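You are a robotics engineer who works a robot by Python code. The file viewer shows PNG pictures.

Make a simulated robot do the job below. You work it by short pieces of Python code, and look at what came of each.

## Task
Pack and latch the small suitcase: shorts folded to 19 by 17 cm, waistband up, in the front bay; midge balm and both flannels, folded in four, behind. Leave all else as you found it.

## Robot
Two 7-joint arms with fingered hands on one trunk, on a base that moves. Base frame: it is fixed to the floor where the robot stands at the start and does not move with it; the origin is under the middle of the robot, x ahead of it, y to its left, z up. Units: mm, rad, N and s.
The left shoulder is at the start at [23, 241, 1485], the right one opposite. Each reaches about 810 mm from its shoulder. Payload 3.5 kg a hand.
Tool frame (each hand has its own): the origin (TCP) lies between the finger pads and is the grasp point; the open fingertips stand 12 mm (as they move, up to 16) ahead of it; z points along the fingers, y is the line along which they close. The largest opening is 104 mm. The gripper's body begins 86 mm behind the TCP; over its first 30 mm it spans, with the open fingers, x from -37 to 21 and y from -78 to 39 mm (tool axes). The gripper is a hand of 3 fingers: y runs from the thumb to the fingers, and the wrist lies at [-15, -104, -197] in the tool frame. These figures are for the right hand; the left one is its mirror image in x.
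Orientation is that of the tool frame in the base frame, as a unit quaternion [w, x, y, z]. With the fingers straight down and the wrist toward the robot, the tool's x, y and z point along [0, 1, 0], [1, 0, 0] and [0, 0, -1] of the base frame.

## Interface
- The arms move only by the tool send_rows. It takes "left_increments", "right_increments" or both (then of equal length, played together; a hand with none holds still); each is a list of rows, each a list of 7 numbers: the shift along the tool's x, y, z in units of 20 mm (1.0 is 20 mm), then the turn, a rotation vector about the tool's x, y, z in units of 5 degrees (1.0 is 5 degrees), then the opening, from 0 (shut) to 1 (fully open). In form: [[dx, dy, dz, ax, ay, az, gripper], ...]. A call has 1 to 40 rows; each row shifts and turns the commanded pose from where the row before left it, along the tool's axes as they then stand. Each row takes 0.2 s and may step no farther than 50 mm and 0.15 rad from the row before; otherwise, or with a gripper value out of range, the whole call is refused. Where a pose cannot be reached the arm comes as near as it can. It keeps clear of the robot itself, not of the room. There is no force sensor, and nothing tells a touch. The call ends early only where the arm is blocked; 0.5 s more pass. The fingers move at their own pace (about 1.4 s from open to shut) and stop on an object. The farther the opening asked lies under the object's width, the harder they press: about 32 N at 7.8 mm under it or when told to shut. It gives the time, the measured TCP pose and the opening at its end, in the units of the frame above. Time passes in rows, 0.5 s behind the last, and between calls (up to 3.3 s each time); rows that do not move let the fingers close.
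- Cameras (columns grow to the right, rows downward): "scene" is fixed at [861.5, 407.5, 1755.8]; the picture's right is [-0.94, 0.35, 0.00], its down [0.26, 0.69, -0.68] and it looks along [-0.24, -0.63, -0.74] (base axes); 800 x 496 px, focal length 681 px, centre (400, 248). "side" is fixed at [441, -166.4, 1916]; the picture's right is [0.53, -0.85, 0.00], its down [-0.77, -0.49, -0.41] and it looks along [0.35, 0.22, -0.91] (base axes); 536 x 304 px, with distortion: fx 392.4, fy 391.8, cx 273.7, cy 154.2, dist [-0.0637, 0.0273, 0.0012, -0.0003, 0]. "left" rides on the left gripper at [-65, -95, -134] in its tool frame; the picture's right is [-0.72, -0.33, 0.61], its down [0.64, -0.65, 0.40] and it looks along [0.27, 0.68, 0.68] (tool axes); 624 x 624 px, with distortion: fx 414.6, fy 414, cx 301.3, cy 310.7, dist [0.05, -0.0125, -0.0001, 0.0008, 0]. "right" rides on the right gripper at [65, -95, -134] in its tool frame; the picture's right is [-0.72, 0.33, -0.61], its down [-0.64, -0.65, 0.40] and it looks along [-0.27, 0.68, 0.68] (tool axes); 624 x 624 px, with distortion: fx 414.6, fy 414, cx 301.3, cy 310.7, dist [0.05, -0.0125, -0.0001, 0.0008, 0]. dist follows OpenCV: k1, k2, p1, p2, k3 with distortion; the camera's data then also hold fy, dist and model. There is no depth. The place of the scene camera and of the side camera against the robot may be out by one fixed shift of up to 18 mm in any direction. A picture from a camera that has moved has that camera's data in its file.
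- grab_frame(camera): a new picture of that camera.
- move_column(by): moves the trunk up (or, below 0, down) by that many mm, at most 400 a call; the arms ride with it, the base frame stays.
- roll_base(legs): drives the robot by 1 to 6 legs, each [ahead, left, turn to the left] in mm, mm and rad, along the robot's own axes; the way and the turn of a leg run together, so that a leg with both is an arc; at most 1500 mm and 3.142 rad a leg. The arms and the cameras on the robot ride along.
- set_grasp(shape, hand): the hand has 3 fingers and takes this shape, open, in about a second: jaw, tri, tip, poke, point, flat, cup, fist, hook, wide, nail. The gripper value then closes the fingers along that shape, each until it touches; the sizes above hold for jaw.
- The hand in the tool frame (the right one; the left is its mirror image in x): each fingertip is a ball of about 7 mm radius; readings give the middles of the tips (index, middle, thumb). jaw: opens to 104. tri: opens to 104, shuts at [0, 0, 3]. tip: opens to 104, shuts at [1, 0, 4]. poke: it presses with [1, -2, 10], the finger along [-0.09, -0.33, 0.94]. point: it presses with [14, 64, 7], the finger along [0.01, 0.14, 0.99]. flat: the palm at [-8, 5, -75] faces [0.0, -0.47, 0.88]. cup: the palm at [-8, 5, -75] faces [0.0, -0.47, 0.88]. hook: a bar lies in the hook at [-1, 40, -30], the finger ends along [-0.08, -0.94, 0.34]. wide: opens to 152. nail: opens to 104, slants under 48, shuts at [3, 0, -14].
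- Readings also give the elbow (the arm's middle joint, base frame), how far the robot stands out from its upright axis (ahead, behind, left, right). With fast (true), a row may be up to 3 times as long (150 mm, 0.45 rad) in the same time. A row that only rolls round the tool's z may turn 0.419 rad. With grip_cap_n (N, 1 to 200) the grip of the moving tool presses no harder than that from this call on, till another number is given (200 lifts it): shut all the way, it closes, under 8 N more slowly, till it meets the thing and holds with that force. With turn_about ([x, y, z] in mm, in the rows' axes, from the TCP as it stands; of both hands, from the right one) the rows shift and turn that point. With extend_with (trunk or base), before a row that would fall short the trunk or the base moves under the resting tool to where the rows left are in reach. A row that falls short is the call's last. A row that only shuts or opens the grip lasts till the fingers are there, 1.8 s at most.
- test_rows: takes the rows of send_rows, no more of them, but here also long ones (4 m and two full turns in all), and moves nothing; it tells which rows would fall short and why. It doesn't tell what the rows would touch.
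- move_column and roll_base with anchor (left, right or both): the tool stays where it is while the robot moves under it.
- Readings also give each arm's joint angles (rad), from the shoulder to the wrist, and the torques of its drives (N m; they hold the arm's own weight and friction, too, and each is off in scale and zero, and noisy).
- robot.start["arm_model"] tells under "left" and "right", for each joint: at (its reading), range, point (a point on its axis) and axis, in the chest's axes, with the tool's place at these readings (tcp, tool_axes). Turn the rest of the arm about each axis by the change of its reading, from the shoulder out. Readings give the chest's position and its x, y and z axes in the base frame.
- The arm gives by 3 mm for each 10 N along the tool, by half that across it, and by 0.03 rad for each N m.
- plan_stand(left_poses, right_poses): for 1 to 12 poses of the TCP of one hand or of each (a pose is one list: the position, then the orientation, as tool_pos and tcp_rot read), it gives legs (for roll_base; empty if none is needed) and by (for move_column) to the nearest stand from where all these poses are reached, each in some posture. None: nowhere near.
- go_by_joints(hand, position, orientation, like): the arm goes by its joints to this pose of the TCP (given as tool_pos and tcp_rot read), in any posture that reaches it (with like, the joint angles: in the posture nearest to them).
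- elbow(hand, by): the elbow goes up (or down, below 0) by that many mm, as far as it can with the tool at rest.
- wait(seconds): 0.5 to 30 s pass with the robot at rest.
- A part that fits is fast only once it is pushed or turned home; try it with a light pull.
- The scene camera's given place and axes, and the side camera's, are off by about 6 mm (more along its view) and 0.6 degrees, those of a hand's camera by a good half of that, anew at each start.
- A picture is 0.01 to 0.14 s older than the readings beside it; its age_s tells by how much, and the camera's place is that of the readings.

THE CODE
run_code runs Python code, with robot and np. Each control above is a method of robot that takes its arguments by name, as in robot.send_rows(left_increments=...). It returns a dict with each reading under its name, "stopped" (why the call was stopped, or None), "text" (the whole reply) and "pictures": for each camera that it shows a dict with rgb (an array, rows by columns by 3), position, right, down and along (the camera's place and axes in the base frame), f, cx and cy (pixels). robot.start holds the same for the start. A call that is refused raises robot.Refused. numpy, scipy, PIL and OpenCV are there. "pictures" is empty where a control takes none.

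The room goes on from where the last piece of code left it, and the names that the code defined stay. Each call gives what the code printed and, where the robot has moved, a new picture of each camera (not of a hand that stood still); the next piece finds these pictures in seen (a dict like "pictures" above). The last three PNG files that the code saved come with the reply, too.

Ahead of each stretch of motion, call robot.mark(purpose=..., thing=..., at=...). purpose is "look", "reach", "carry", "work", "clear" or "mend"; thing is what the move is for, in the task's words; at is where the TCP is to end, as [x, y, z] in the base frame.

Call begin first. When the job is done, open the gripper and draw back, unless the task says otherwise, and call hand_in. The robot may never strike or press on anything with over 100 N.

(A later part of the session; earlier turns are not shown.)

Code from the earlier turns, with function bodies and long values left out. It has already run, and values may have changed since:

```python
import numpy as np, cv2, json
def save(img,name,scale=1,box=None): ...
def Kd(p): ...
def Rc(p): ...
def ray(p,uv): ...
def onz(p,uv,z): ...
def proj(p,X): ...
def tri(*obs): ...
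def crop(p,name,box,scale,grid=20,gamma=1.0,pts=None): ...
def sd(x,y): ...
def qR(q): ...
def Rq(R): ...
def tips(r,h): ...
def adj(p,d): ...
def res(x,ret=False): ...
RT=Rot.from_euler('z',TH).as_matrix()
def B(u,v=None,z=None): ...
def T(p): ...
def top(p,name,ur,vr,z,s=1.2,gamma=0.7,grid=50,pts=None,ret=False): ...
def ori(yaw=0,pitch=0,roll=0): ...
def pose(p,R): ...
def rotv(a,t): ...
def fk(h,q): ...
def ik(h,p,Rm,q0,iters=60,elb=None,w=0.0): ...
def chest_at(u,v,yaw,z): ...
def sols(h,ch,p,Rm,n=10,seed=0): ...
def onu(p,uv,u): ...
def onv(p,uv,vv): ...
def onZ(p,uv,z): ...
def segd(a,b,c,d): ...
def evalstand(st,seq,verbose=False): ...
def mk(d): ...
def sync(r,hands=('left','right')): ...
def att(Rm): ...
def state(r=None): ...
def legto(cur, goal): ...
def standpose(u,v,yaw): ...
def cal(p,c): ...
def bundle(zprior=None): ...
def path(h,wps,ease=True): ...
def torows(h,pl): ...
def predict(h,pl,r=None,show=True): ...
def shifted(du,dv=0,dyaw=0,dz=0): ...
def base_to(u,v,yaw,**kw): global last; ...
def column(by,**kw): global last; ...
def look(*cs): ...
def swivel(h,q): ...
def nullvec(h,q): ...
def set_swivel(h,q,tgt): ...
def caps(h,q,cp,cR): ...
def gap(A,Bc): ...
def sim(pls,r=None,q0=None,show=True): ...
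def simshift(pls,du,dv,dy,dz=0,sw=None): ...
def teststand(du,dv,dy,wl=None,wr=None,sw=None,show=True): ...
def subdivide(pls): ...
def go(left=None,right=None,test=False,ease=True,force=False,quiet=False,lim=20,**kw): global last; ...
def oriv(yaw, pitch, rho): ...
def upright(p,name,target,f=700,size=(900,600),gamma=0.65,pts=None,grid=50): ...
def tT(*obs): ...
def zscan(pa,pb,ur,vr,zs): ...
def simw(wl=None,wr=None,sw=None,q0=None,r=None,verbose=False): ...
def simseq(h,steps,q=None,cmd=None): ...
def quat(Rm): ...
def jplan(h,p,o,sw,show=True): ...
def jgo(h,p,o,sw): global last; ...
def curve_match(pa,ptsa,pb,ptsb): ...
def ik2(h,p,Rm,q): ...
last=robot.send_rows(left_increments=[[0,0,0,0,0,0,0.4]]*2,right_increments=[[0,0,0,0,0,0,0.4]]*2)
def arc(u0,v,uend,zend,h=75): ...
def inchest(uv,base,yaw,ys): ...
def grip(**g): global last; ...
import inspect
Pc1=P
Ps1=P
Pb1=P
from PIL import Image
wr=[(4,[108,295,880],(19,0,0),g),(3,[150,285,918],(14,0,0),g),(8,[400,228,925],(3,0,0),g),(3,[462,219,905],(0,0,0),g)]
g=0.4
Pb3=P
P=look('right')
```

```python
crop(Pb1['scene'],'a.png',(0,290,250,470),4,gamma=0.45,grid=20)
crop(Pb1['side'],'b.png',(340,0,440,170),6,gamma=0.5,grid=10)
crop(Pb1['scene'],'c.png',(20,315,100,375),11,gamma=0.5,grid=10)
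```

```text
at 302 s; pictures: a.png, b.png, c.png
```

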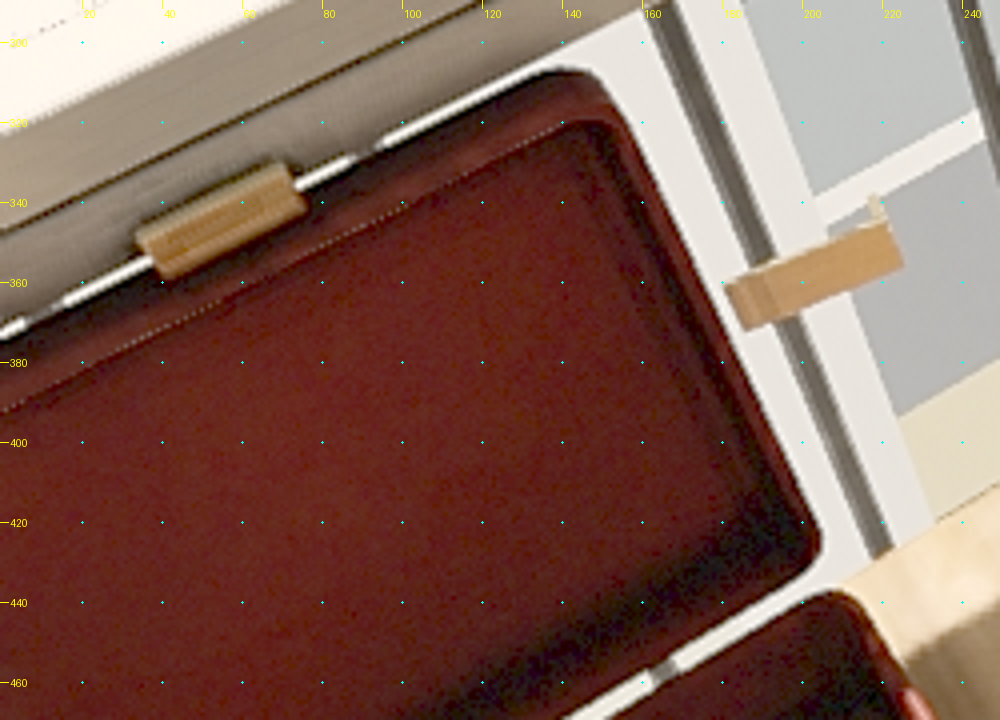

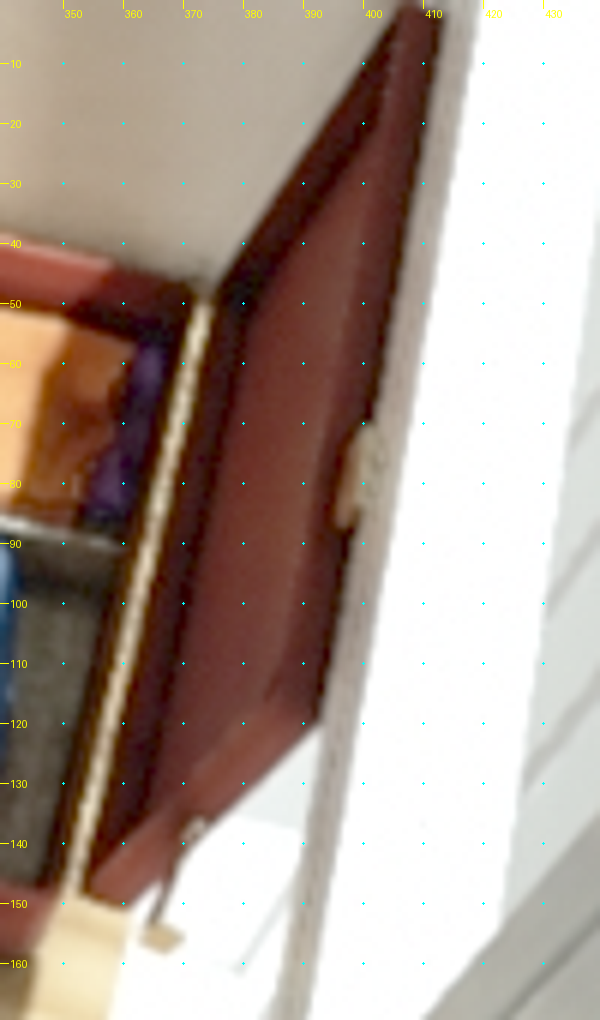

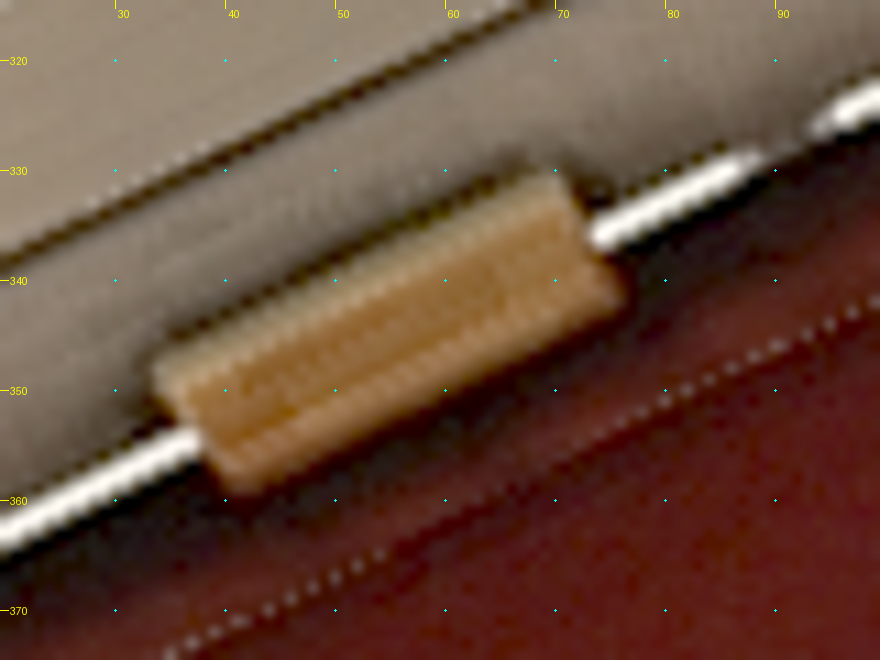

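```python
sc,sd=Pb1['scene'],Pb1['side']
print(T(sc['position']).round(),T(sd['position']).round())
print('tab near front',tT((sc,(76,342)),(sd,(395.5,87))))
print('tab far front',tT((sc,(41.5,359.5)),(sd,(398.5,72))))
print('tab near top',tT((sc,(70,330.5)),(sd,(401,87))))
print('tab far top',tT((sc,(33.5,348)),(sd,(404,71))))
print('hasp hinge',tT((sc,(184,366)),(sd,(372,137))))
print('hasp end',tT((sc,(222,350)),(sd,(364,155))))
print('hasp lip end',tT((sc,(218,338)),(sd,(369.5,156))))
for uv in ((76,342),(41.5,359.5),(70,330.5),(33.5,348),(72,335)):
    print(uv,[onv(sc,uv,v).round().tolist() for v in (-5,-15,-25,-35)])
crop(sd,'a.png',(385,60,415,100),22,gamma=0.8,grid=5)
crop(sd,'b.png',(345,115,400,170),16,gamma=0.8,grid=5)
```

```text
[ 229.  551. 1740.] [-340.  121. 1907.]
tab near front (array([ 254.8,  -18.9, 1104.1]), array([0.1, 0.1]))
tab far front (array([ 294.3,  -17.1, 1109.4]), array([2.7, 2.7]))
tab near top (array([ 254. ,  -31.1, 1111.4]), array([0.7, 0.7]))
tab far top (array([ 295.1,  -28.8, 1118. ]), array([1.9, 1.9]))
hasp hinge (array([163.2,   0.1, 993.3]), array([2.3, 2.3]))
hasp end (array([110.8,   8.4, 990.4]), array([0.8, 0.8]))
hasp lip end (array([107.6,  -4.6, 999.7]), array([1.1, 1.1]))
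(76, 342) [[254.0, -5.0, 1120.0], [255.0, -15.0, 1108.0], [255.0, -25.0, 1097.0], [255.0, -35.0, 1086.0]]
(41.5, 359.5) [[292.0, -5.0, 1120.0], [293.0, -15.0, 1108.0], [294.0, -25.0, 1097.0], [295.0, -35.0, 1086.0]]
(70, 330.5) [[253.0, -5.0, 1140.0], [254.0, -15.0, 1130.0], [254.0, -25.0, 1119.0], [255.0, -35.0, 1108.0]]
(33.5, 348) [[291.0, -5.0, 1141.0], [293.0, -15.0, 1131.0], [294.0, -25.0, 1120.0], [295.0, -35.0, 1109.0]]
(72, 335) [[254.0, -5.0, 1133.0], [254.0, -15.0, 1122.0], [255.0, -25.0, 1111.0], [255.0, -35.0, 1100.0]]
at 302 s; pictures: a.png, b.png
```

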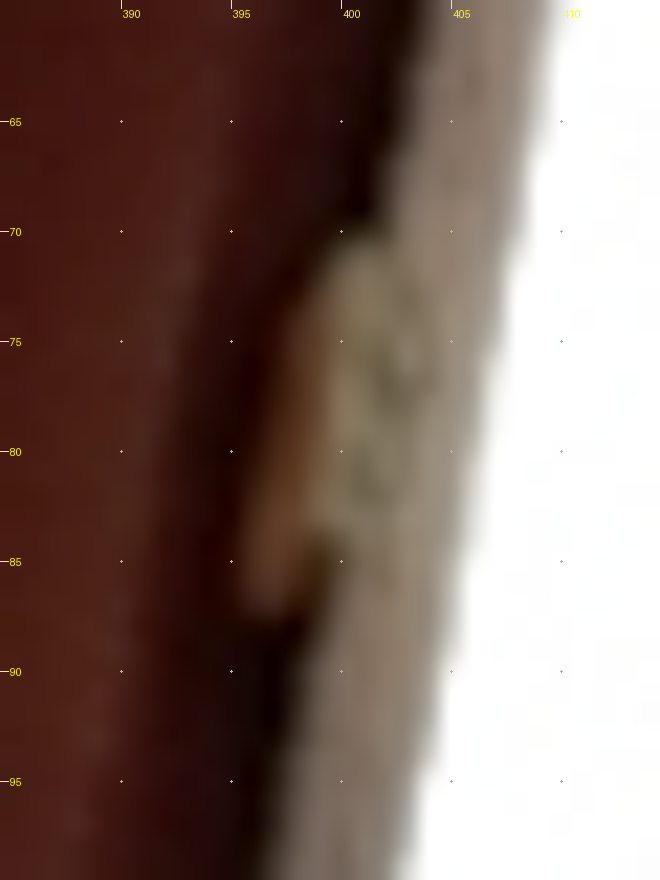

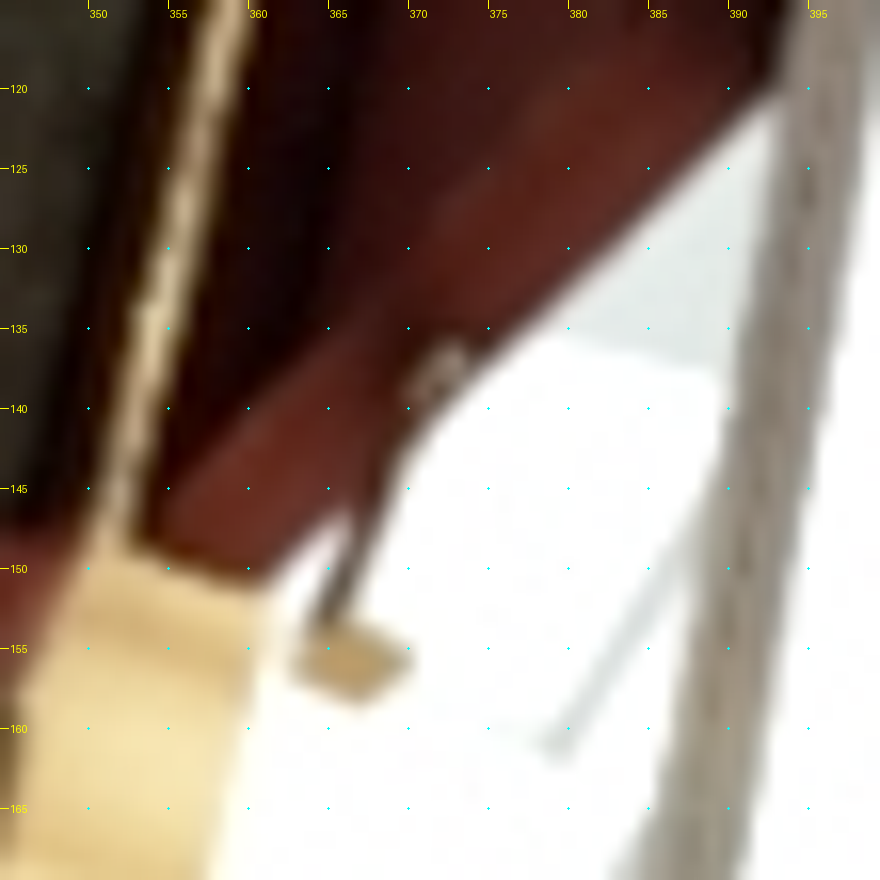

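```python
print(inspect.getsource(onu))
for n,uv in (('rim top near',(148,309)),('rim bot near',(204,428)),('inner top near',(146,319)),('case rim near right',(210,437))):
    print(n,[onu(sc,uv,u).round().tolist() for u in (167,172,177)])
print('top edge',[[onv(sc,uv,v).round().tolist() for v in (-10,-20,-30)] for uv in ((130,310),(100,325),(10,372))])
print('side far corner',[onZ(sd,(407,1),z).round().tolist() for z in (1090,1105,1120)])
print('side near corner',[onZ(sd,(385,117),z).round().tolist() for z in (1090,1105,1120)])
print('side lid near wall',[onu(sd,uv,167).round().tolist() for uv in ((353,148),(360,151),(392,121),(384,116))])
print('hinge gap',[onZ(sd,uv,881).round().tolist() for uv in ((351,147),(373,50))])
# pictures of the lid from hand cameras kept so far
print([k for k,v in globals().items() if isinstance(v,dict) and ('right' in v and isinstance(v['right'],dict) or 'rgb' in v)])
```

```text
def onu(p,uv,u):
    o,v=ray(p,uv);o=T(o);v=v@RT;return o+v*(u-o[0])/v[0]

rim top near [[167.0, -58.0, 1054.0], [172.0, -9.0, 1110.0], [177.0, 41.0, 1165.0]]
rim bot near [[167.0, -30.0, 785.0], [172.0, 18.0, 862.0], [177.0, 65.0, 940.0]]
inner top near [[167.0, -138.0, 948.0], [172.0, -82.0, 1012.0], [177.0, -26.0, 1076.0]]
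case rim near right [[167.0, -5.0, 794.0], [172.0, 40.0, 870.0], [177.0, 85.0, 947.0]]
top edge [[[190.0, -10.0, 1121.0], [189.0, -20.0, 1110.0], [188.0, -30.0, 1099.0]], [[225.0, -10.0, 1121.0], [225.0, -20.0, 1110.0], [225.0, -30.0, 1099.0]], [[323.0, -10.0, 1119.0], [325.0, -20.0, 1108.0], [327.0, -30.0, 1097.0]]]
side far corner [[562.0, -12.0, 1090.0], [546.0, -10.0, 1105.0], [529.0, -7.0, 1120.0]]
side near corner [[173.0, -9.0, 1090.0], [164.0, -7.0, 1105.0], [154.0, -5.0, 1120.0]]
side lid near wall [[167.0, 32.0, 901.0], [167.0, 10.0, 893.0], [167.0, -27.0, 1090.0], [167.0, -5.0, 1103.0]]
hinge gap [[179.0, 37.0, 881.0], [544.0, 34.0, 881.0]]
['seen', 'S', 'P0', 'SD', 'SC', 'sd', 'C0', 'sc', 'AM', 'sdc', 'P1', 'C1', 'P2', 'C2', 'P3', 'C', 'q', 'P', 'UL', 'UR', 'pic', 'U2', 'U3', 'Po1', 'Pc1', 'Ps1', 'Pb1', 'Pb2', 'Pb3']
at 302 s; pictures: none, as the robot has not moved
```

```python
print((ori(0,0,-60).T@RT).round(2))
HV,HZ=35.,883.
def arcp(a,r=236,u=274): return [u,HV+r*np.cos(np.radians(a)),HZ+r*np.sin(np.radians(a))]
for r0,r1 in ((-55,-60),(-45,-65),(-65,-65)):
    print('---',r0,r1)
    st=[[(4,[473,221,890],(0,0,0),0.72),(5,[470,215,985],(0,-4,-22),0.6)],[(10,[290,70,1140],(0,0,r0),0.6)],[(4,arcp(103),(0,0,r0),0.6)]]
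    for a in (85,65,45,25,4): st.append([(4,arcp(a),(0,0,r0+(r1-r0)*(103-a)/99),0.3)])
    simseq('right',st)
```

```text
[[ 0.    0.5  -0.87]
 [ 1.    0.    0.  ]
 [ 0.   -0.87 -0.5 ]]
--- -55 -60
 [470. 215. 985.] el [ 116.  189. 1136.] wr [ 379.  275. 1181.] [ 0.89  0.27 -0.49  1.14  0.04 -1.37  0.22] sw 32 0 {'wall': 536.0, 'win': 142.0, 'back': 110.0, 'mg': 0.56, 'low': 885.0}
 [ 290.   70. 1140.] el [  17.   34. 1147.] wr [ 186.  223. 1266.] [ 0.58  0.85 -0.47  2.21 -0.08 -1.95  0.03] sw 54 0 {'wall': 538.0, 'win': -3.0, 'back': 115.0, 'mg': 0.05, 'low': 999.0}
 [ 274.  -18. 1113.] el [ -56.  -21. 1183.] wr [ 170.  135. 1239.] [ 0.22  1.11 -0.2   2.18  0.08 -1.64  0.17] sw 67 0 {'wall': 605.0, 'win': -58.0, 'back': 298.0, 'mg': 0.1, 'low': 999.0}
 [ 274.   56. 1118.] el [ -10.   18. 1146.] wr [ 170.  210. 1241.] [ 0.45  0.91 -0.44  2.25 -0.09 -1.89  0.1 ] sw 58 0 {'wall': 605.0, 'win': -53.0, 'back': 311.0, 'mg': 0.11, 'low': 999.0}
 [ 274.  135. 1097.] el [   8.  113. 1075.] wr [ 170.  292. 1217.] [ 0.43  0.52 -0.49  2.22 -0.5  -1.97 -0.13] sw 38 0 {'wall': 553.0, 'win': -11.0, 'back': 311.0, 'mg': 0.03, 'low': 999.0}
 [ 274.  202. 1050.] el [  10.  160. 1056.] wr [ 170.  361. 1167.] [ 0.43  0.37 -0.69  2.06 -0.68 -1.97 -0.02] sw 34 0 {'wall': 484.0, 'win': 83.0, 'back': 311.0, 'mg': 0.03, 'low': 995.0}
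 [274. 249. 983.] el [  -2.  196. 1042.] wr [ 170.  410. 1098.] [ 0.39  0.25 -0.81  1.83 -0.78 -1.88  0.16] sw 30 0 {'wall': 435.0, 'win': 128.0, 'back': 311.0, 'mg': 0.05, 'low': 970.0}
 [274. 270. 899.] el [   2.  212. 1041.] wr [ 170.  434. 1011.] [ 0.42  0.21 -0.96  1.51 -0.73 -1.79  0.45] sw 34 0 {'wall': 411.0, 'win': 162.0, 'back': 311.0, 'mg': 0.15, 'low': 884.0}
--- -45 -65
 [470. 215. 985.] el [ 116.  189. 1136.] wr [ 379.  275. 1181.] [ 0.89  0.27 -0.49  1.14  0.04 -1.37  0.22] sw 32 0 {'wall': 536.0, 'win': 142.0, 'back': 110.0, 'mg': 0.56, 'low': 885.0}
 [ 290.   70. 1140.] el [  14.   33. 1145.] wr [ 186.  199. 1290.] [ 0.55  0.83 -0.31  2.21  0.09 -1.93  0.06] sw 50 0 {'wall': 539.0, 'win': -4.0, 'back': 115.0, 'mg': 0.07, 'low': 999.0}
 [ 274.  -18. 1113.] el [ -62.  -13. 1166.] wr [ 170.  111. 1263.] [ 0.16  1.03  0.02  2.16  0.24 -1.62  0.09] sw 58 0 {'wall': 605.0, 'win': -50.0, 'back': 298.0, 'mg': 0.12, 'low': 999.0}
 [ 274.   56. 1118.] el [ -15.   18. 1144.] wr [ 170.  194. 1260.] [ 0.41  0.9  -0.31  2.26  0.04 -1.87  0.11] sw 54 0 {'wall': 605.0, 'win': -47.0, 'back': 311.0, 'mg': 0.13, 'low': 999.0}
 [ 274.  135. 1097.] el [   9.  111. 1077.] wr [ 170.  282. 1229.] [ 0.43  0.52 -0.44  2.23 -0.42 -1.98 -0.11] sw 37 0 {'wall': 563.0, 'win': -12.0, 'back': 311.0, 'mg': 0.03, 'low': 999.0}
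 [ 274.  202. 1050.] el [  11.  157. 1058.] wr [ 170.  359. 1171.] [ 0.44  0.37 -0.68  2.07 -0.65 -1.98 -0.01] sw 34 0 {'wall': 486.0, 'win': 81.0, 'back': 311.0, 'mg': 0.03, 'low': 997.0}
 [274. 249. 983.] el [   2.  195. 1043.] wr [ 170.  414. 1092.] [ 0.41  0.25 -0.83  1.81 -0.79 -1.9   0.16] sw 31 0 {'wall': 431.0, 'win': 126.0, 'back': 311.0, 'mg': 0.04, 'low': 966.0}
 [274. 270. 899.] el [  12.  217. 1045.] wr [170. 443. 997.] [ 0.46  0.19 -1.04  1.43 -0.74 -1.84  0.46] sw 38 0 {'wall': 402.0, 'win': 162.0, 'back': 311.0, 'mg': 0.13, 'low': 871.0}
--- -65 -65
 [470. 215. 985.] el [ 116.  189. 1136.] wr [ 379.  275. 1181.] [ 0.89  0.27 -0.49  1.14  0.04 -1.37  0.22] sw 32 0 {'wall': 536.0, 'win': 142.0, 'back': 110.0, 'mg': 0.56, 'low': 885.0}
 [ 290.   70. 1140.] el [  21.   35. 1148.] wr [ 186.  243. 1237.] [ 0.6   0.85 -0.62  2.19 -0.25 -1.96 -0.  ] sw 58 0 {'wall': 538.0, 'win': -2.0, 'back': 115.0, 'mg': 0.04, 'low': 999.0}
 [ 274.  -18. 1113.] el [ -47.  -22. 1191.] wr [ 170.  154. 1210.] [ 0.31  1.14 -0.43  2.17 -0.09 -1.69  0.2 ] sw 72 0 {'wall': 605.0, 'win': -59.0, 'back': 298.0, 'mg': 0.08, 'low': 999.0}
 [ 274.   56. 1118.] el [  -5.   20. 1148.] wr [ 170.  228. 1215.] [ 0.49  0.92 -0.59  2.23 -0.25 -1.92  0.07] sw 61 0 {'wall': 605.0, 'win': -54.0, 'back': 311.0, 'mg': 0.09, 'low': 999.0}
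 [ 274.  135. 1097.] el [  11.  106. 1081.] wr [ 170.  307. 1194.] [ 0.45  0.55 -0.62  2.17 -0.6  -1.98 -0.13] sw 43 0 {'wall': 538.0, 'win': -9.0, 'back': 311.0, 'mg': 0.03, 'low': 999.0}
 [ 274.  202. 1050.] el [  13.  161. 1057.] wr [ 170.  374. 1147.] [ 0.45  0.37 -0.77  2.   -0.77 -1.97 -0.04] sw 36 0 {'wall': 471.0, 'win': 78.0, 'back': 311.0, 'mg': 0.03, 'low': 996.0}
 [274. 249. 983.] el [   2.  200. 1043.] wr [ 170.  421. 1080.] [ 0.41  0.24 -0.86  1.76 -0.85 -1.9   0.15] sw 32 0 {'wall': 424.0, 'win': 129.0, 'back': 311.0, 'mg': 0.04, 'low': 954.0}
 [274. 270. 899.] el [  11.  218. 1045.] wr [170. 443. 997.] [ 0.46  0.19 -1.03  1.43 -0.75 -1.83  0.46] sw 37 0 {'wall': 402.0, 'win': 167.0, 'back': 311.0, 'mg': 0.13, 'low': 871.0}
at 302 s; pictures: none, as the robot has not moved
```

```python
for du,dz,r0,r1 in ((-110,0,-55,-55),(-140,0,-55,-50),(-110,50,-55,-45),(-170,0,-55,-40)):
    print('---',du,dz,r0,r1)
    st=[[(4,[473,221,890],(0,0,0),0.72),(5,[470,215,985],(0,-4,-22),0.6)],('base',du,du*0.06,0)]+([('col',dz)] if dz else [])+[[(10,[280,60,1150],(0,0,r0),0.6)],[(4,arcp(103),(0,0,r0),0.6)]]
    for a in (85,65,45,25,4): st.append([(4,arcp(a),(0,0,r0+(r1-r0)*(103-a)/99),0.3)])
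    simseq('right',st)
```

```text
--- -110 0 -55 -55
 [470. 215. 985.] el [ 116.  189. 1136.] wr [ 379.  275. 1181.] [ 0.89  0.27 -0.49  1.14  0.04 -1.37  0.22] sw 32 0 {'wall': 536.0, 'win': 142.0, 'back': 110.0, 'mg': 0.56, 'low': 885.0}
('base', -110, -6.6, 0) [360. 208. 985.] el [   6.  182. 1136.] wr [ 269.  268. 1181.] [ 0.89  0.27 -0.49  1.14  0.04 -1.37  0.22] sw 32 0 None
 [ 280.   60. 1150.] el [ -34.   67. 1161.] wr [ 176.  213. 1276.] [ 0.83  0.69 -0.56  1.78 -0.1  -1.75 -0.05] sw 49 0 {'wall': 545.0, 'win': 30.0, 'back': 222.0, 'mg': 0.26, 'low': 999.0}
 [ 274.  -18. 1113.] el [ -77.   27. 1162.] wr [ 170.  135. 1239.] [ 0.68  0.85 -0.46  1.73 -0.02 -1.52 -0.01] sw 54 0 {'wall': 612.0, 'win': -15.0, 'back': 306.0, 'mg': 0.29, 'low': 999.0}
 [ 274.   56. 1118.] el [ -49.   62. 1148.] wr [ 170.  209. 1244.] [ 0.75  0.71 -0.56  1.79 -0.13 -1.7   0.01] sw 50 0 {'wall': 612.0, 'win': -5.0, 'back': 311.0, 'mg': 0.31, 'low': 999.0}
 [ 274.  135. 1097.] el [ -27.  111. 1131.] wr [ 170.  288. 1222.] [ 0.79  0.53 -0.69  1.76 -0.26 -1.81  0.07] sw 47 0 {'wall': 557.0, 'win': 32.0, 'back': 311.0, 'mg': 0.2, 'low': 999.0}
 [ 274.  202. 1050.] el [ -21.  160. 1112.] wr [ 170.  355. 1175.] [ 0.77  0.36 -0.8   1.62 -0.38 -1.82  0.18] sw 45 0 {'wall': 490.0, 'win': 82.0, 'back': 311.0, 'mg': 0.19, 'low': 999.0}
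 [274. 249. 983.] el [ -27.  203. 1095.] wr [ 170.  402. 1108.] [ 0.74  0.22 -0.89  1.4  -0.46 -1.73  0.33] sw 43 0 {'wall': 443.0, 'win': 130.0, 'back': 311.0, 'mg': 0.2, 'low': 980.0}
 [274. 270. 899.] el [ -35.  242. 1086.] wr [ 170.  423. 1025.] [ 0.71  0.1  -0.94  1.06 -0.52 -1.54  0.53] sw 41 0 {'wall': 422.0, 'win': 171.0, 'back': 311.0, 'mg': 0.31, 'low': 897.0}
--- -140 0 -55 -50
 [470. 215. 985.] el [ 116.  189. 1136.] wr [ 379.  275. 1181.] [ 0.89  0.27 -0.49  1.14  0.04 -1.37  0.22] sw 32 0 {'wall': 536.0, 'win': 142.0, 'back': 110.0, 'mg': 0.56, 'low': 885.0}
('base', -140, -8.4, 0) [330. 207. 985.] el [ -24.  181. 1136.] wr [ 239.  266. 1181.] [ 0.89  0.27 -0.49  1.14  0.04 -1.37  0.22] sw 32 0 None
 [ 280.   60. 1150.] el [ -47.   81. 1168.] wr [ 176.  213. 1276.] [ 0.91  0.63 -0.59  1.63 -0.12 -1.68 -0.06] sw 48 0 {'wall': 547.0, 'win': 44.0, 'back': 252.0, 'mg': 0.33, 'low': 999.0}
 [ 274.  -18. 1113.] el [ -84.   42. 1164.] wr [ 170.  135. 1239.] [ 0.78  0.78 -0.51  1.58 -0.04 -1.47 -0.03] sw 52 0 {'wall': 613.0, 'win': -15.0, 'back': 306.0, 'mg': 0.36, 'low': 999.0}
 [ 274.   56. 1118.] el [ -60.   76. 1154.] wr [ 169.  206. 1246.] [ 0.83  0.65 -0.58  1.64 -0.13 -1.63 -0.  ] sw 49 0 {'wall': 613.0, 'win': -4.0, 'back': 311.0, 'mg': 0.37, 'low': 999.0}
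 [ 274.  135. 1097.] el [ -42.  123. 1140.] wr [ 170.  283. 1228.] [ 0.85  0.48 -0.68  1.61 -0.23 -1.73  0.07] sw 46 0 {'wall': 562.0, 'win': 46.0, 'back': 311.0, 'mg': 0.27, 'low': 999.0}
 [ 274.  202. 1050.] el [ -38.  170. 1122.] wr [ 170.  348. 1183.] [ 0.83  0.32 -0.77  1.49 -0.33 -1.73  0.19] sw 44 0 {'wall': 497.0, 'win': 93.0, 'back': 311.0, 'mg': 0.27, 'low': 999.0}
 [274. 249. 983.] el [ -43.  212. 1107.] wr [ 170.  393. 1119.] [ 0.8   0.19 -0.84  1.28 -0.41 -1.63  0.34] sw 41 0 {'wall': 452.0, 'win': 139.0, 'back': 311.0, 'mg': 0.29, 'low': 990.0}
 [274. 270. 899.] el [ -50.  250. 1100.] wr [ 170.  412. 1038.] [ 0.77  0.07 -0.89  0.94 -0.47 -1.43  0.54] sw 40 0 {'wall': 433.0, 'win': 179.0, 'back': 311.0, 'mg': 0.4, 'low': 910.0}
--- -110 50 -55 -45
 [470. 215. 985.] el [ 116.  189. 1136.] wr [ 379.  275. 1181.] [ 0.89  0.27 -0.49  1.14  0.04 -1.37  0.22] sw 32 0 {'wall': 536.0, 'win': 142.0, 'back': 110.0, 'mg': 0.56, 'low': 885.0}
('base', -110, -6.6, 0) [360. 208. 985.] el [   6.  182. 1136.] wr [ 269.  268. 1181.] [ 0.89  0.27 -0.49  1.14  0.04 -1.37  0.22] sw 32 0 None
('col', 50) [ 360.  208. 1035.] el [   6.  182. 1186.] wr [ 269.  268. 1231.] [ 0.89  0.27 -0.49  1.14  0.04 -1.37  0.22] sw 32 0.0 None
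 [ 280.   60. 1150.] el [ -49.   69. 1192.] wr [ 176.  213. 1276.] [ 0.74  0.68 -0.58  1.74 -0.15 -1.66  0.03] sw 50 0 {'wall': 545.0, 'win': 32.0, 'back': 222.0, 'mg': 0.34, 'low': 999.0}
 [ 274.  -18. 1113.] el [ -87.   31. 1197.] wr [ 170.  135. 1239.] [ 0.6   0.83 -0.5   1.67 -0.08 -1.43  0.08] sw 56 0 {'wall': 612.0, 'win': -15.0, 'back': 306.0, 'mg': 0.38, 'low': 999.0}
 [ 274.   56. 1118.] el [ -63.   64. 1182.] wr [ 169.  204. 1249.] [ 0.66  0.7  -0.57  1.74 -0.15 -1.61  0.09] sw 51 0 {'wall': 612.0, 'win': -4.0, 'back': 311.0, 'mg': 0.4, 'low': 999.0}
 [ 274.  135. 1097.] el [ -44.  112. 1163.] wr [ 170.  279. 1232.] [ 0.7   0.52 -0.66  1.71 -0.26 -1.71  0.16] sw 46 0 {'wall': 566.0, 'win': 34.0, 'back': 311.0, 'mg': 0.3, 'low': 999.0}
 [ 274.  202. 1050.] el [ -39.  160. 1145.] wr [ 170.  341. 1190.] [ 0.69  0.36 -0.75  1.57 -0.35 -1.69  0.27] sw 42 0 {'wall': 504.0, 'win': 82.0, 'back': 311.0, 'mg': 0.3, 'low': 999.0}
 [274. 249. 983.] el [ -43.  201. 1131.] wr [ 170.  383. 1128.] [ 0.66  0.22 -0.82  1.35 -0.42 -1.58  0.43] sw 39 0 {'wall': 462.0, 'win': 129.0, 'back': 311.0, 'mg': 0.33, 'low': 999.0}
 [274. 270. 899.] el [ -46.  238. 1126.] wr [ 170.  399. 1050.] [ 0.65  0.1  -0.86  1.   -0.48 -1.36  0.63] sw 38 0 {'wall': 446.0, 'win': 169.0, 'back': 311.0, 'mg': 0.46, 'low': 922.0}
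--- -170 0 -55 -40
 [470. 215. 985.] el [ 116.  189. 1136.] wr [ 379.  275. 1181.] [ 0.89  0.27 -0.49  1.14  0.04 -1.37  0.22] sw 32 0 {'wall': 536.0, 'win': 142.0, 'back': 110.0, 'mg': 0.56, 'low': 885.0}
('base', -170, -10.2, 0) [300. 205. 985.] el [ -54.  179. 1136.] wr [ 209.  265. 1181.] [ 0.89  0.27 -0.49  1.14  0.04 -1.37  0.22] sw 32 0 None
 [ 280.   60. 1150.] el [ -59.   97. 1177.] wr [ 176.  213. 1276.] [ 0.98  0.57 -0.62  1.47 -0.14 -1.6  -0.06] sw 47 0 {'wall': 548.0, 'win': 60.0, 'back': 281.0, 'mg': 0.41, 'low': 999.0}
 [ 274.  -18. 1113.] el [ -91.   58. 1171.] wr [ 170.  135. 1239.] [ 0.87  0.71 -0.55  1.42 -0.07 -1.4  -0.05] sw 50 0 {'wall': 615.0, 'win': -15.0, 'back': 306.0, 'mg': 0.44, 'low': 999.0}
 [ 274.   56. 1118.] el [ -72.   90. 1164.] wr [ 169.  202. 1251.] [ 0.91  0.59 -0.59  1.48 -0.11 -1.56 -0.01] sw 47 0 {'wall': 615.0, 'win': -4.0, 'back': 311.0, 'mg': 0.45, 'low': 999.0}
 [ 274.  135. 1097.] el [ -57.  134. 1151.] wr [ 169.  274. 1237.] [ 0.92  0.44 -0.65  1.47 -0.18 -1.65  0.08] sw 44 0 {'wall': 571.0, 'win': 60.0, 'back': 311.0, 'mg': 0.36, 'low': 999.0}
 [ 274.  202. 1050.] el [ -55.  178. 1135.] wr [ 169.  334. 1197.] [ 0.89  0.29 -0.71  1.36 -0.25 -1.63  0.2 ] sw 41 0 {'wall': 511.0, 'win': 104.0, 'back': 311.0, 'mg': 0.36, 'low': 999.0}
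 [274. 249. 983.] el [ -61.  215. 1121.] wr [ 170.  373. 1137.] [ 0.85  0.17 -0.76  1.18 -0.31 -1.52  0.35] sw 39 0 {'wall': 470.0, 'win': 146.0, 'back': 311.0, 'mg': 0.39, 'low': 999.0}
 [274. 270. 899.] el [ -67.  246. 1113.] wr [ 170.  386. 1060.] [ 0.83  0.07 -0.79  0.88 -0.36 -1.29  0.53] sw 38 0 {'wall': 452.0, 'win': 182.0, 'back': 311.0, 'mg': 0.47, 'low': 934.0}
at 302 s; pictures: none, as the robot has not moved
```

```python
robot.mark(purpose='clear',thing='midge balm',at=B([478,205,975]).tolist())
grip(right=0.7)
if last['right_width']<66: grip(right=0.7)
go(right=[(4,[473,220,885],(0,0,0),0.7),(5,[478,205,975],(-8,-8,-18),0.6)])
P=look('right','side','scene')
Pd1=P
top(P['right'],'a.png',(300,600),(20,290),835,s=3,gamma=0.6,grid=25)
crop(P['side'],'b.png',(270,20,380,170),6,gamma=0.6)
```

```text
t 303.1 None {'right': 73.3}
t 305.4 stopped None base [-176.52  477.6 ] yaw 3.4 chest z 1317.2 out [711.0, 240.0, 323.0, 360.0]
  left [ 400.6  581.3 1004.1] cmd [ 401.6  580.4 1002.1] att [-15.    5.3   0.2] w 43.1 el [  55.  756. 1096.] q [ 0.73  0.1  -0.55  1.5   0.26 -1.3   0.26]
     tips [[427.0, 567.7, 1002.8], [431.5, 584.1, 1003.2], [372.4, 588.8, 999.0]]
  right [478.5 205.6 977. ] cmd [478. 205. 975.] att [ -8.3  -7.8 -18. ] w 63.6 el [ 134.  204. 1162.] q [ 1.    0.22 -0.44  0.89  0.04 -1.35  0.28]
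     tips [[516.3, 205.0, 966.9], [514.2, 188.4, 971.3], [440.3, 210.5, 979.5]]
at 305 s; pictures: scene, right, side, a.png, b.png
```

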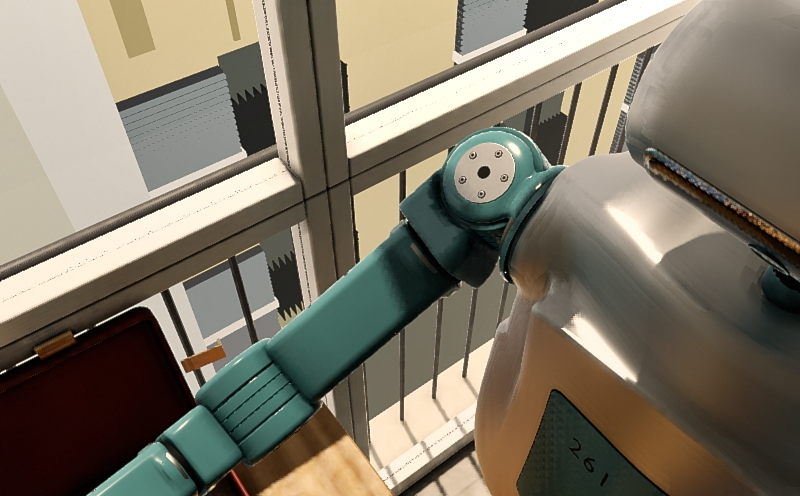

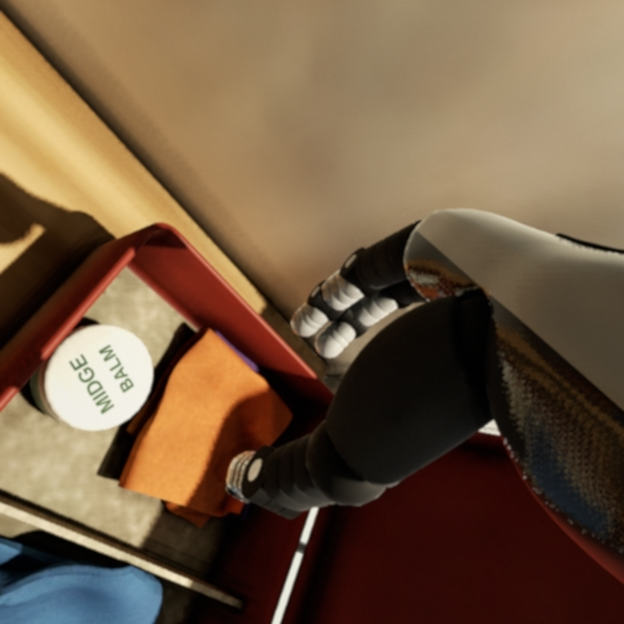

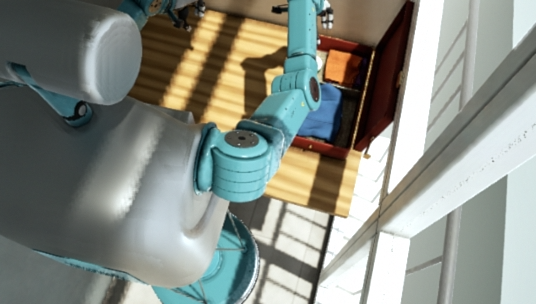

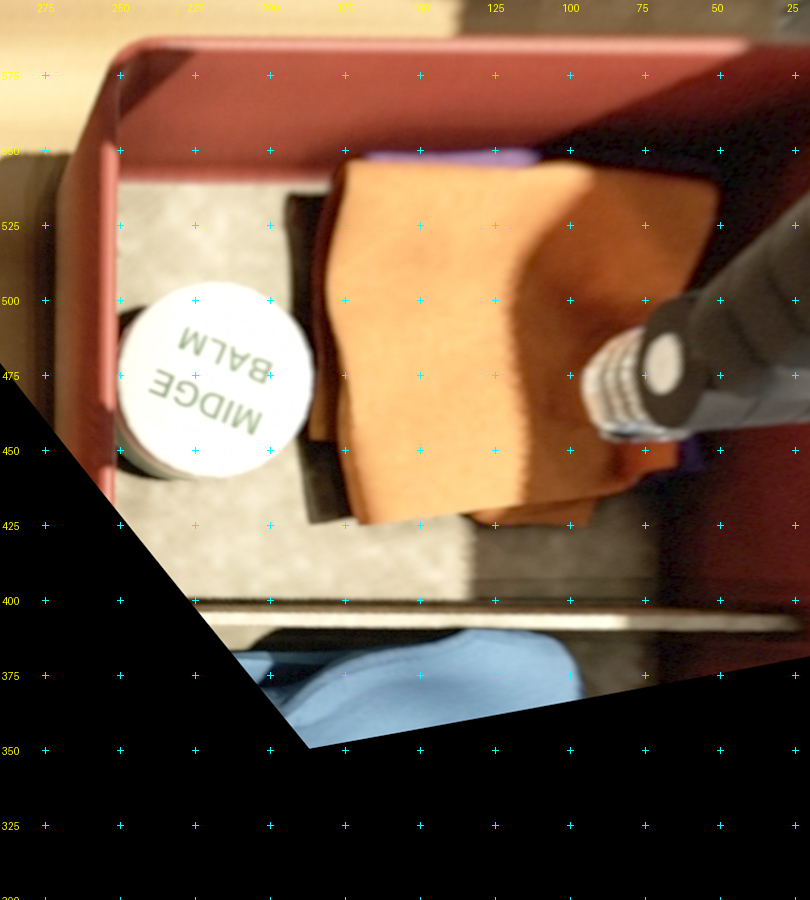

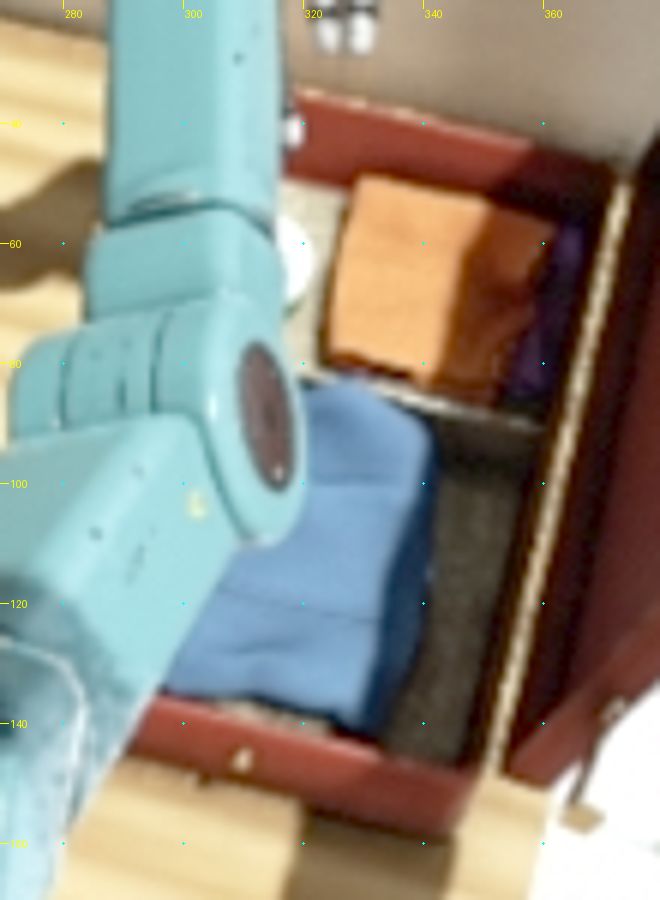

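```python
for n,p in (('Pd1',Pd1),('Pc1',Pc1),('Ps1',Ps1),('Pb1',Pb1),('Pb3',Pb3)): print(n,T(p['right']['position']).round(1))
ims=[top(p['right'],None,(340,415),(60,250),850,s=5,gamma=0.6,grid=10) for p in (Pd1,Pc1)]
im=Image.new('RGB',(ims[0].width,ims[0].height*2)); im.paste(ims[0],(0,0)); im.paste(ims[1],(0,ims[0].height)); im.save('a.png')
ims=[top(p['right'],None,(160,235),(70,270),815,s=5,gamma=0.5,grid=10) for p in (Ps1,Pb1)]
im=Image.new('RGB',(ims[0].width,ims[0].height*2)); im.paste(ims[0],(0,0)); im.paste(ims[1],(0,ims[0].height)); im.save('b.png')
top(Ps1['right'],'c.png',(170,440),(170,280),807,s=3.6,gamma=0.5,grid=10)
```

```text
Pd1 [ 413.1  320.  1100.7]
Pc1 [ 333.8  253.8 1143.4]
Ps1 [ 126.3  327.4 1086.9]
Pb1 [  10.8  324.8 1040.6]
Pb3 [ 374.1  284.4 1028.9]
at 305 s; pictures: a.png, b.png, c.png
```

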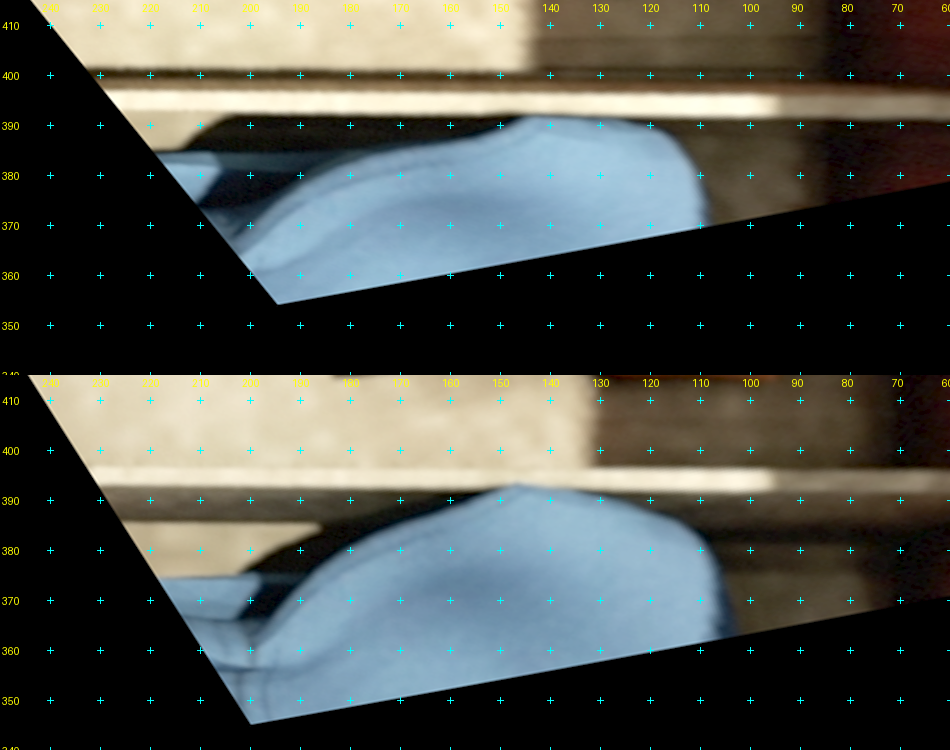

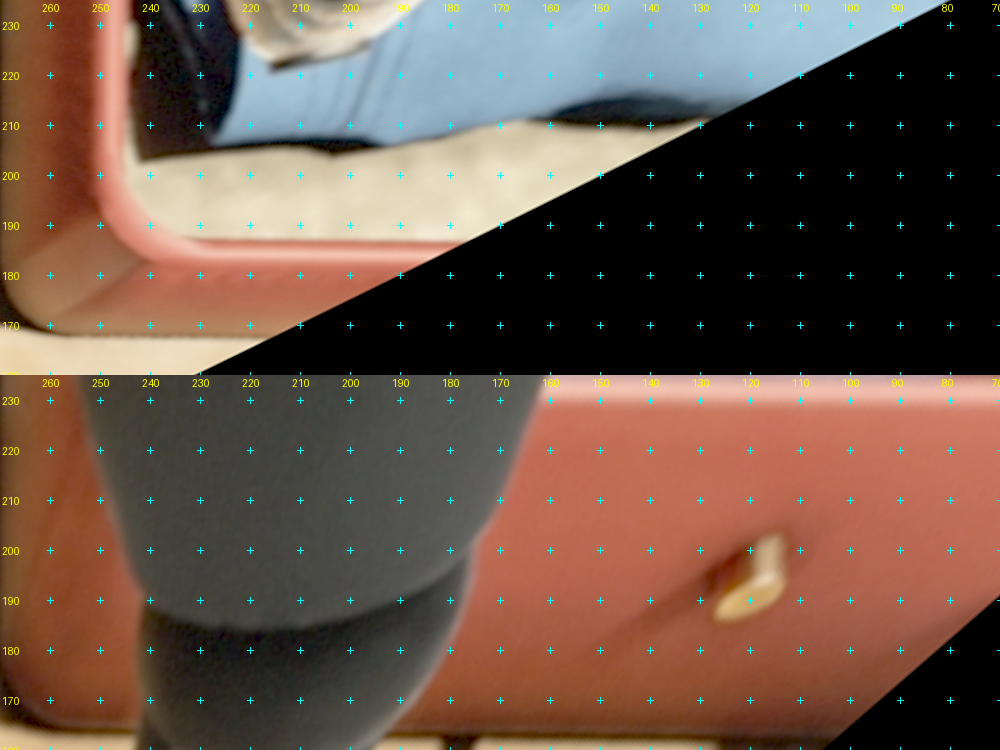

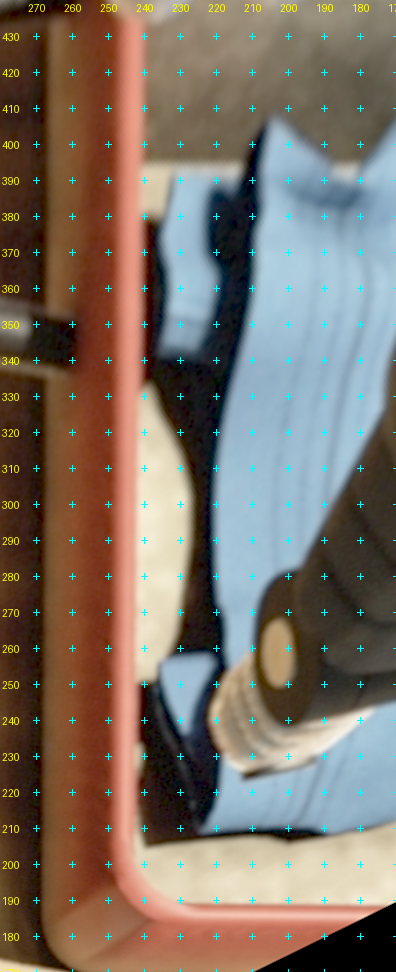

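```python
robot.mark(purpose='reach',thing='suitcase lid',at=B([274,-18,1113]).tolist())
last=robot.roll_base(legs=[[-150,0,0]]); sync(last); state()
P=look('right','side','scene')
Pe1=P
top(P['right'],'a.png',(160,450),(20,290),835,s=3,gamma=0.6,grid=25)
jplan('right',[276,75,1165],(0,0,-58),22)
```

```text
t 307.1 stopped None base [-331.52  471.58] yaw 3.3 chest z 1315.8 out [711.0, 240.0, 323.0, 360.0]
  left [ 244.9  573.3 1005.2] cmd [ 244.9  573.3 1005.2] att [-15.1   5.    0.1] w 43.0 el [ -95.  744. 1098.] q [ 0.73  0.1  -0.55  1.49  0.26 -1.31  0.26]
     tips [[271.3, 559.6, 1003.8], [275.8, 576.1, 1004.2], [216.7, 580.9, 1000.2]]
  right [325.1 196.9 977.3] cmd [325.1 196.9 977.3] att [ -8.1  -7.7 -17.9] w 63.6 el [ -20.  198. 1160.] q [ 1.    0.22 -0.44  0.89  0.04 -1.35  0.28]
     tips [[362.9, 196.5, 967.2], [360.8, 179.8, 971.7], [286.9, 201.7, 979.8]]
q [ 0.83  0.3  -0.25  1.57 -0.51 -1.59 -0.4 ] 0.2
  tcp [323. 197. 978.] el [ -20.  197. 1161.] wr [ 253.  253. 1183.] cam [ 259.  310. 1097.]
  tcp [ 325.  179. 1004.] el [ -25.  191. 1155.] wr [ 245.  253. 1200.] cam [ 249.  299. 1108.]
  tcp [ 324.  159. 1034.] el [ -30.  186. 1149.] wr [ 234.  251. 1217.] cam [ 239.  287. 1121.]
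  tcp [ 320.  138. 1065.] el [ -35.  181. 1143.] wr [ 222.  248. 1234.] cam [ 227.  272. 1134.]
  tcp [ 310.  117. 1098.] el [ -40.  175. 1138.] wr [ 207.  244. 1251.] cam [ 214.  256. 1149.]
  tcp [ 296.   96. 1131.] el [ -45.  170. 1132.] wr [ 190.  239. 1267.] cam [ 199.  240. 1165.]
  tcp [ 276.   75. 1165.] el [ -51.  165. 1127.] wr [ 172.  234. 1282.] cam [ 181.  223. 1181.]
at 307 s; pictures: scene, right, left, side, a.png
```

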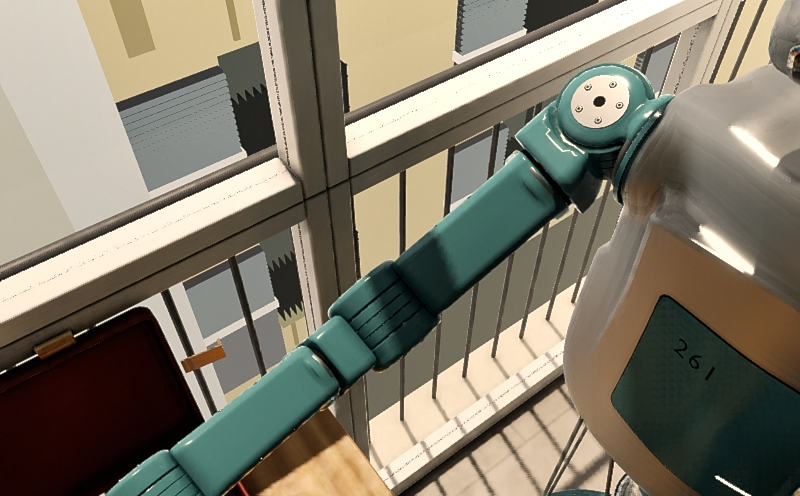

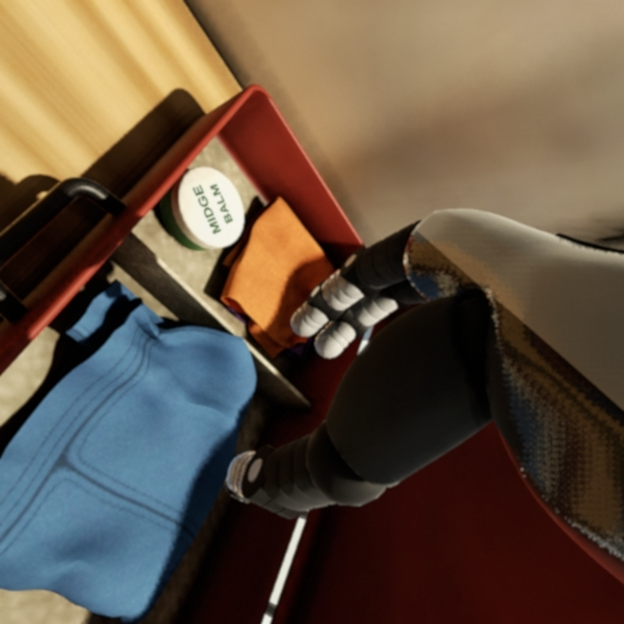

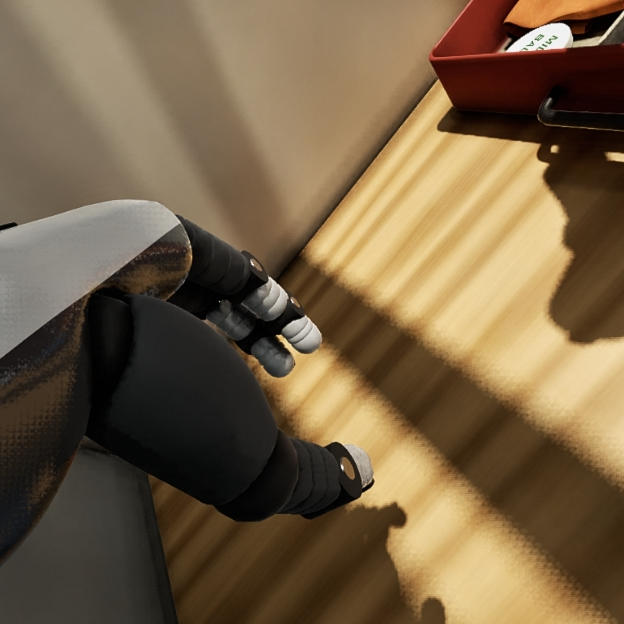

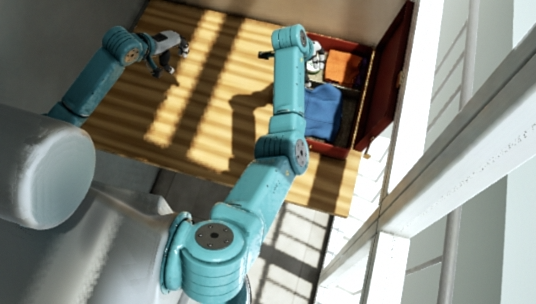

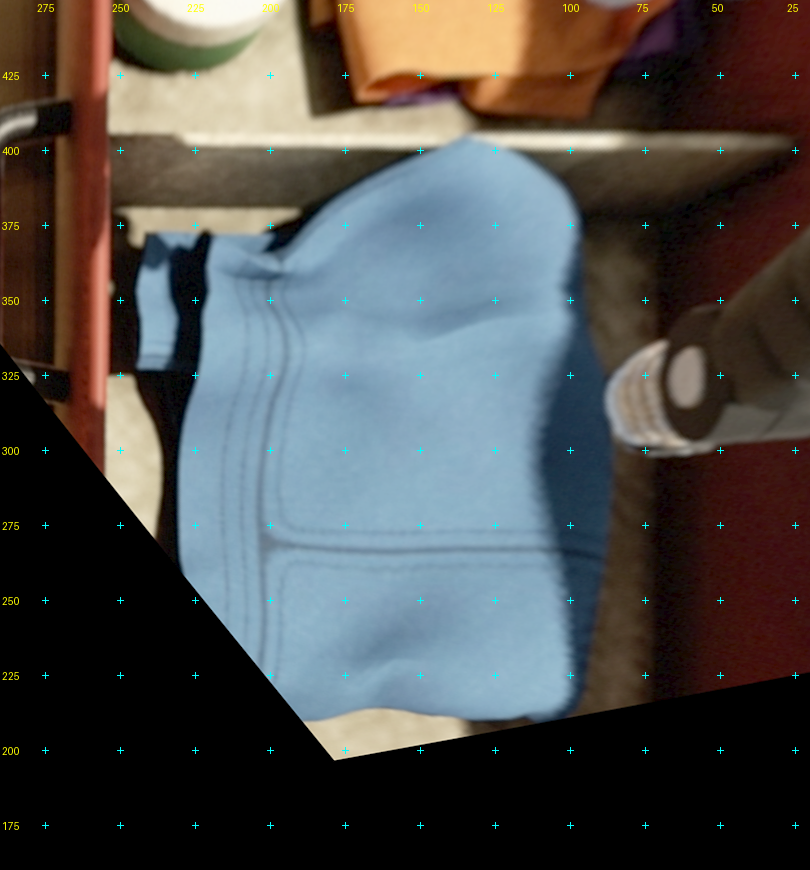

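```python
jgo('right',[276,70,1160],(0,0,-58),22)
P=look('right','side','scene')
Pf1=P
q1=upright(P['right'],'a.png',[274,-22,1105],f=1600,gamma=0.6)
```

```text
t 309.5 stopped None base [-332.03  471.62] yaw 3.3 chest z 1315.3 out [653.0, 240.0, 323.0, 460.0]
  left [ 244.9  573.3 1004.8] cmd [ 244.9  573.3 1005.2] att [-15.1   4.9   0.1] w 43.0 el [ -99.  741. 1092.] q [ 0.73  0.1  -0.55  1.5   0.26 -1.31  0.26]
     tips [[271.3, 559.6, 1003.3], [275.8, 576.1, 1003.7], [216.7, 580.9, 999.9]]
  right [ 276.3   70.4 1159.5] cmd [ 276.3   70.4 1159.5] att [ -0.2   0.2 -57.9] w 63.6 el [ -55.  165. 1124.] q [ 0.81  0.3  -0.23  1.58 -0.51 -1.57 -0.39]
     tips [[314.8, 70.9, 1152.7], [314.4, 61.0, 1166.8], [237.8, 68.3, 1157.6]]
at 310 s; pictures: scene, right, side, a.png
```

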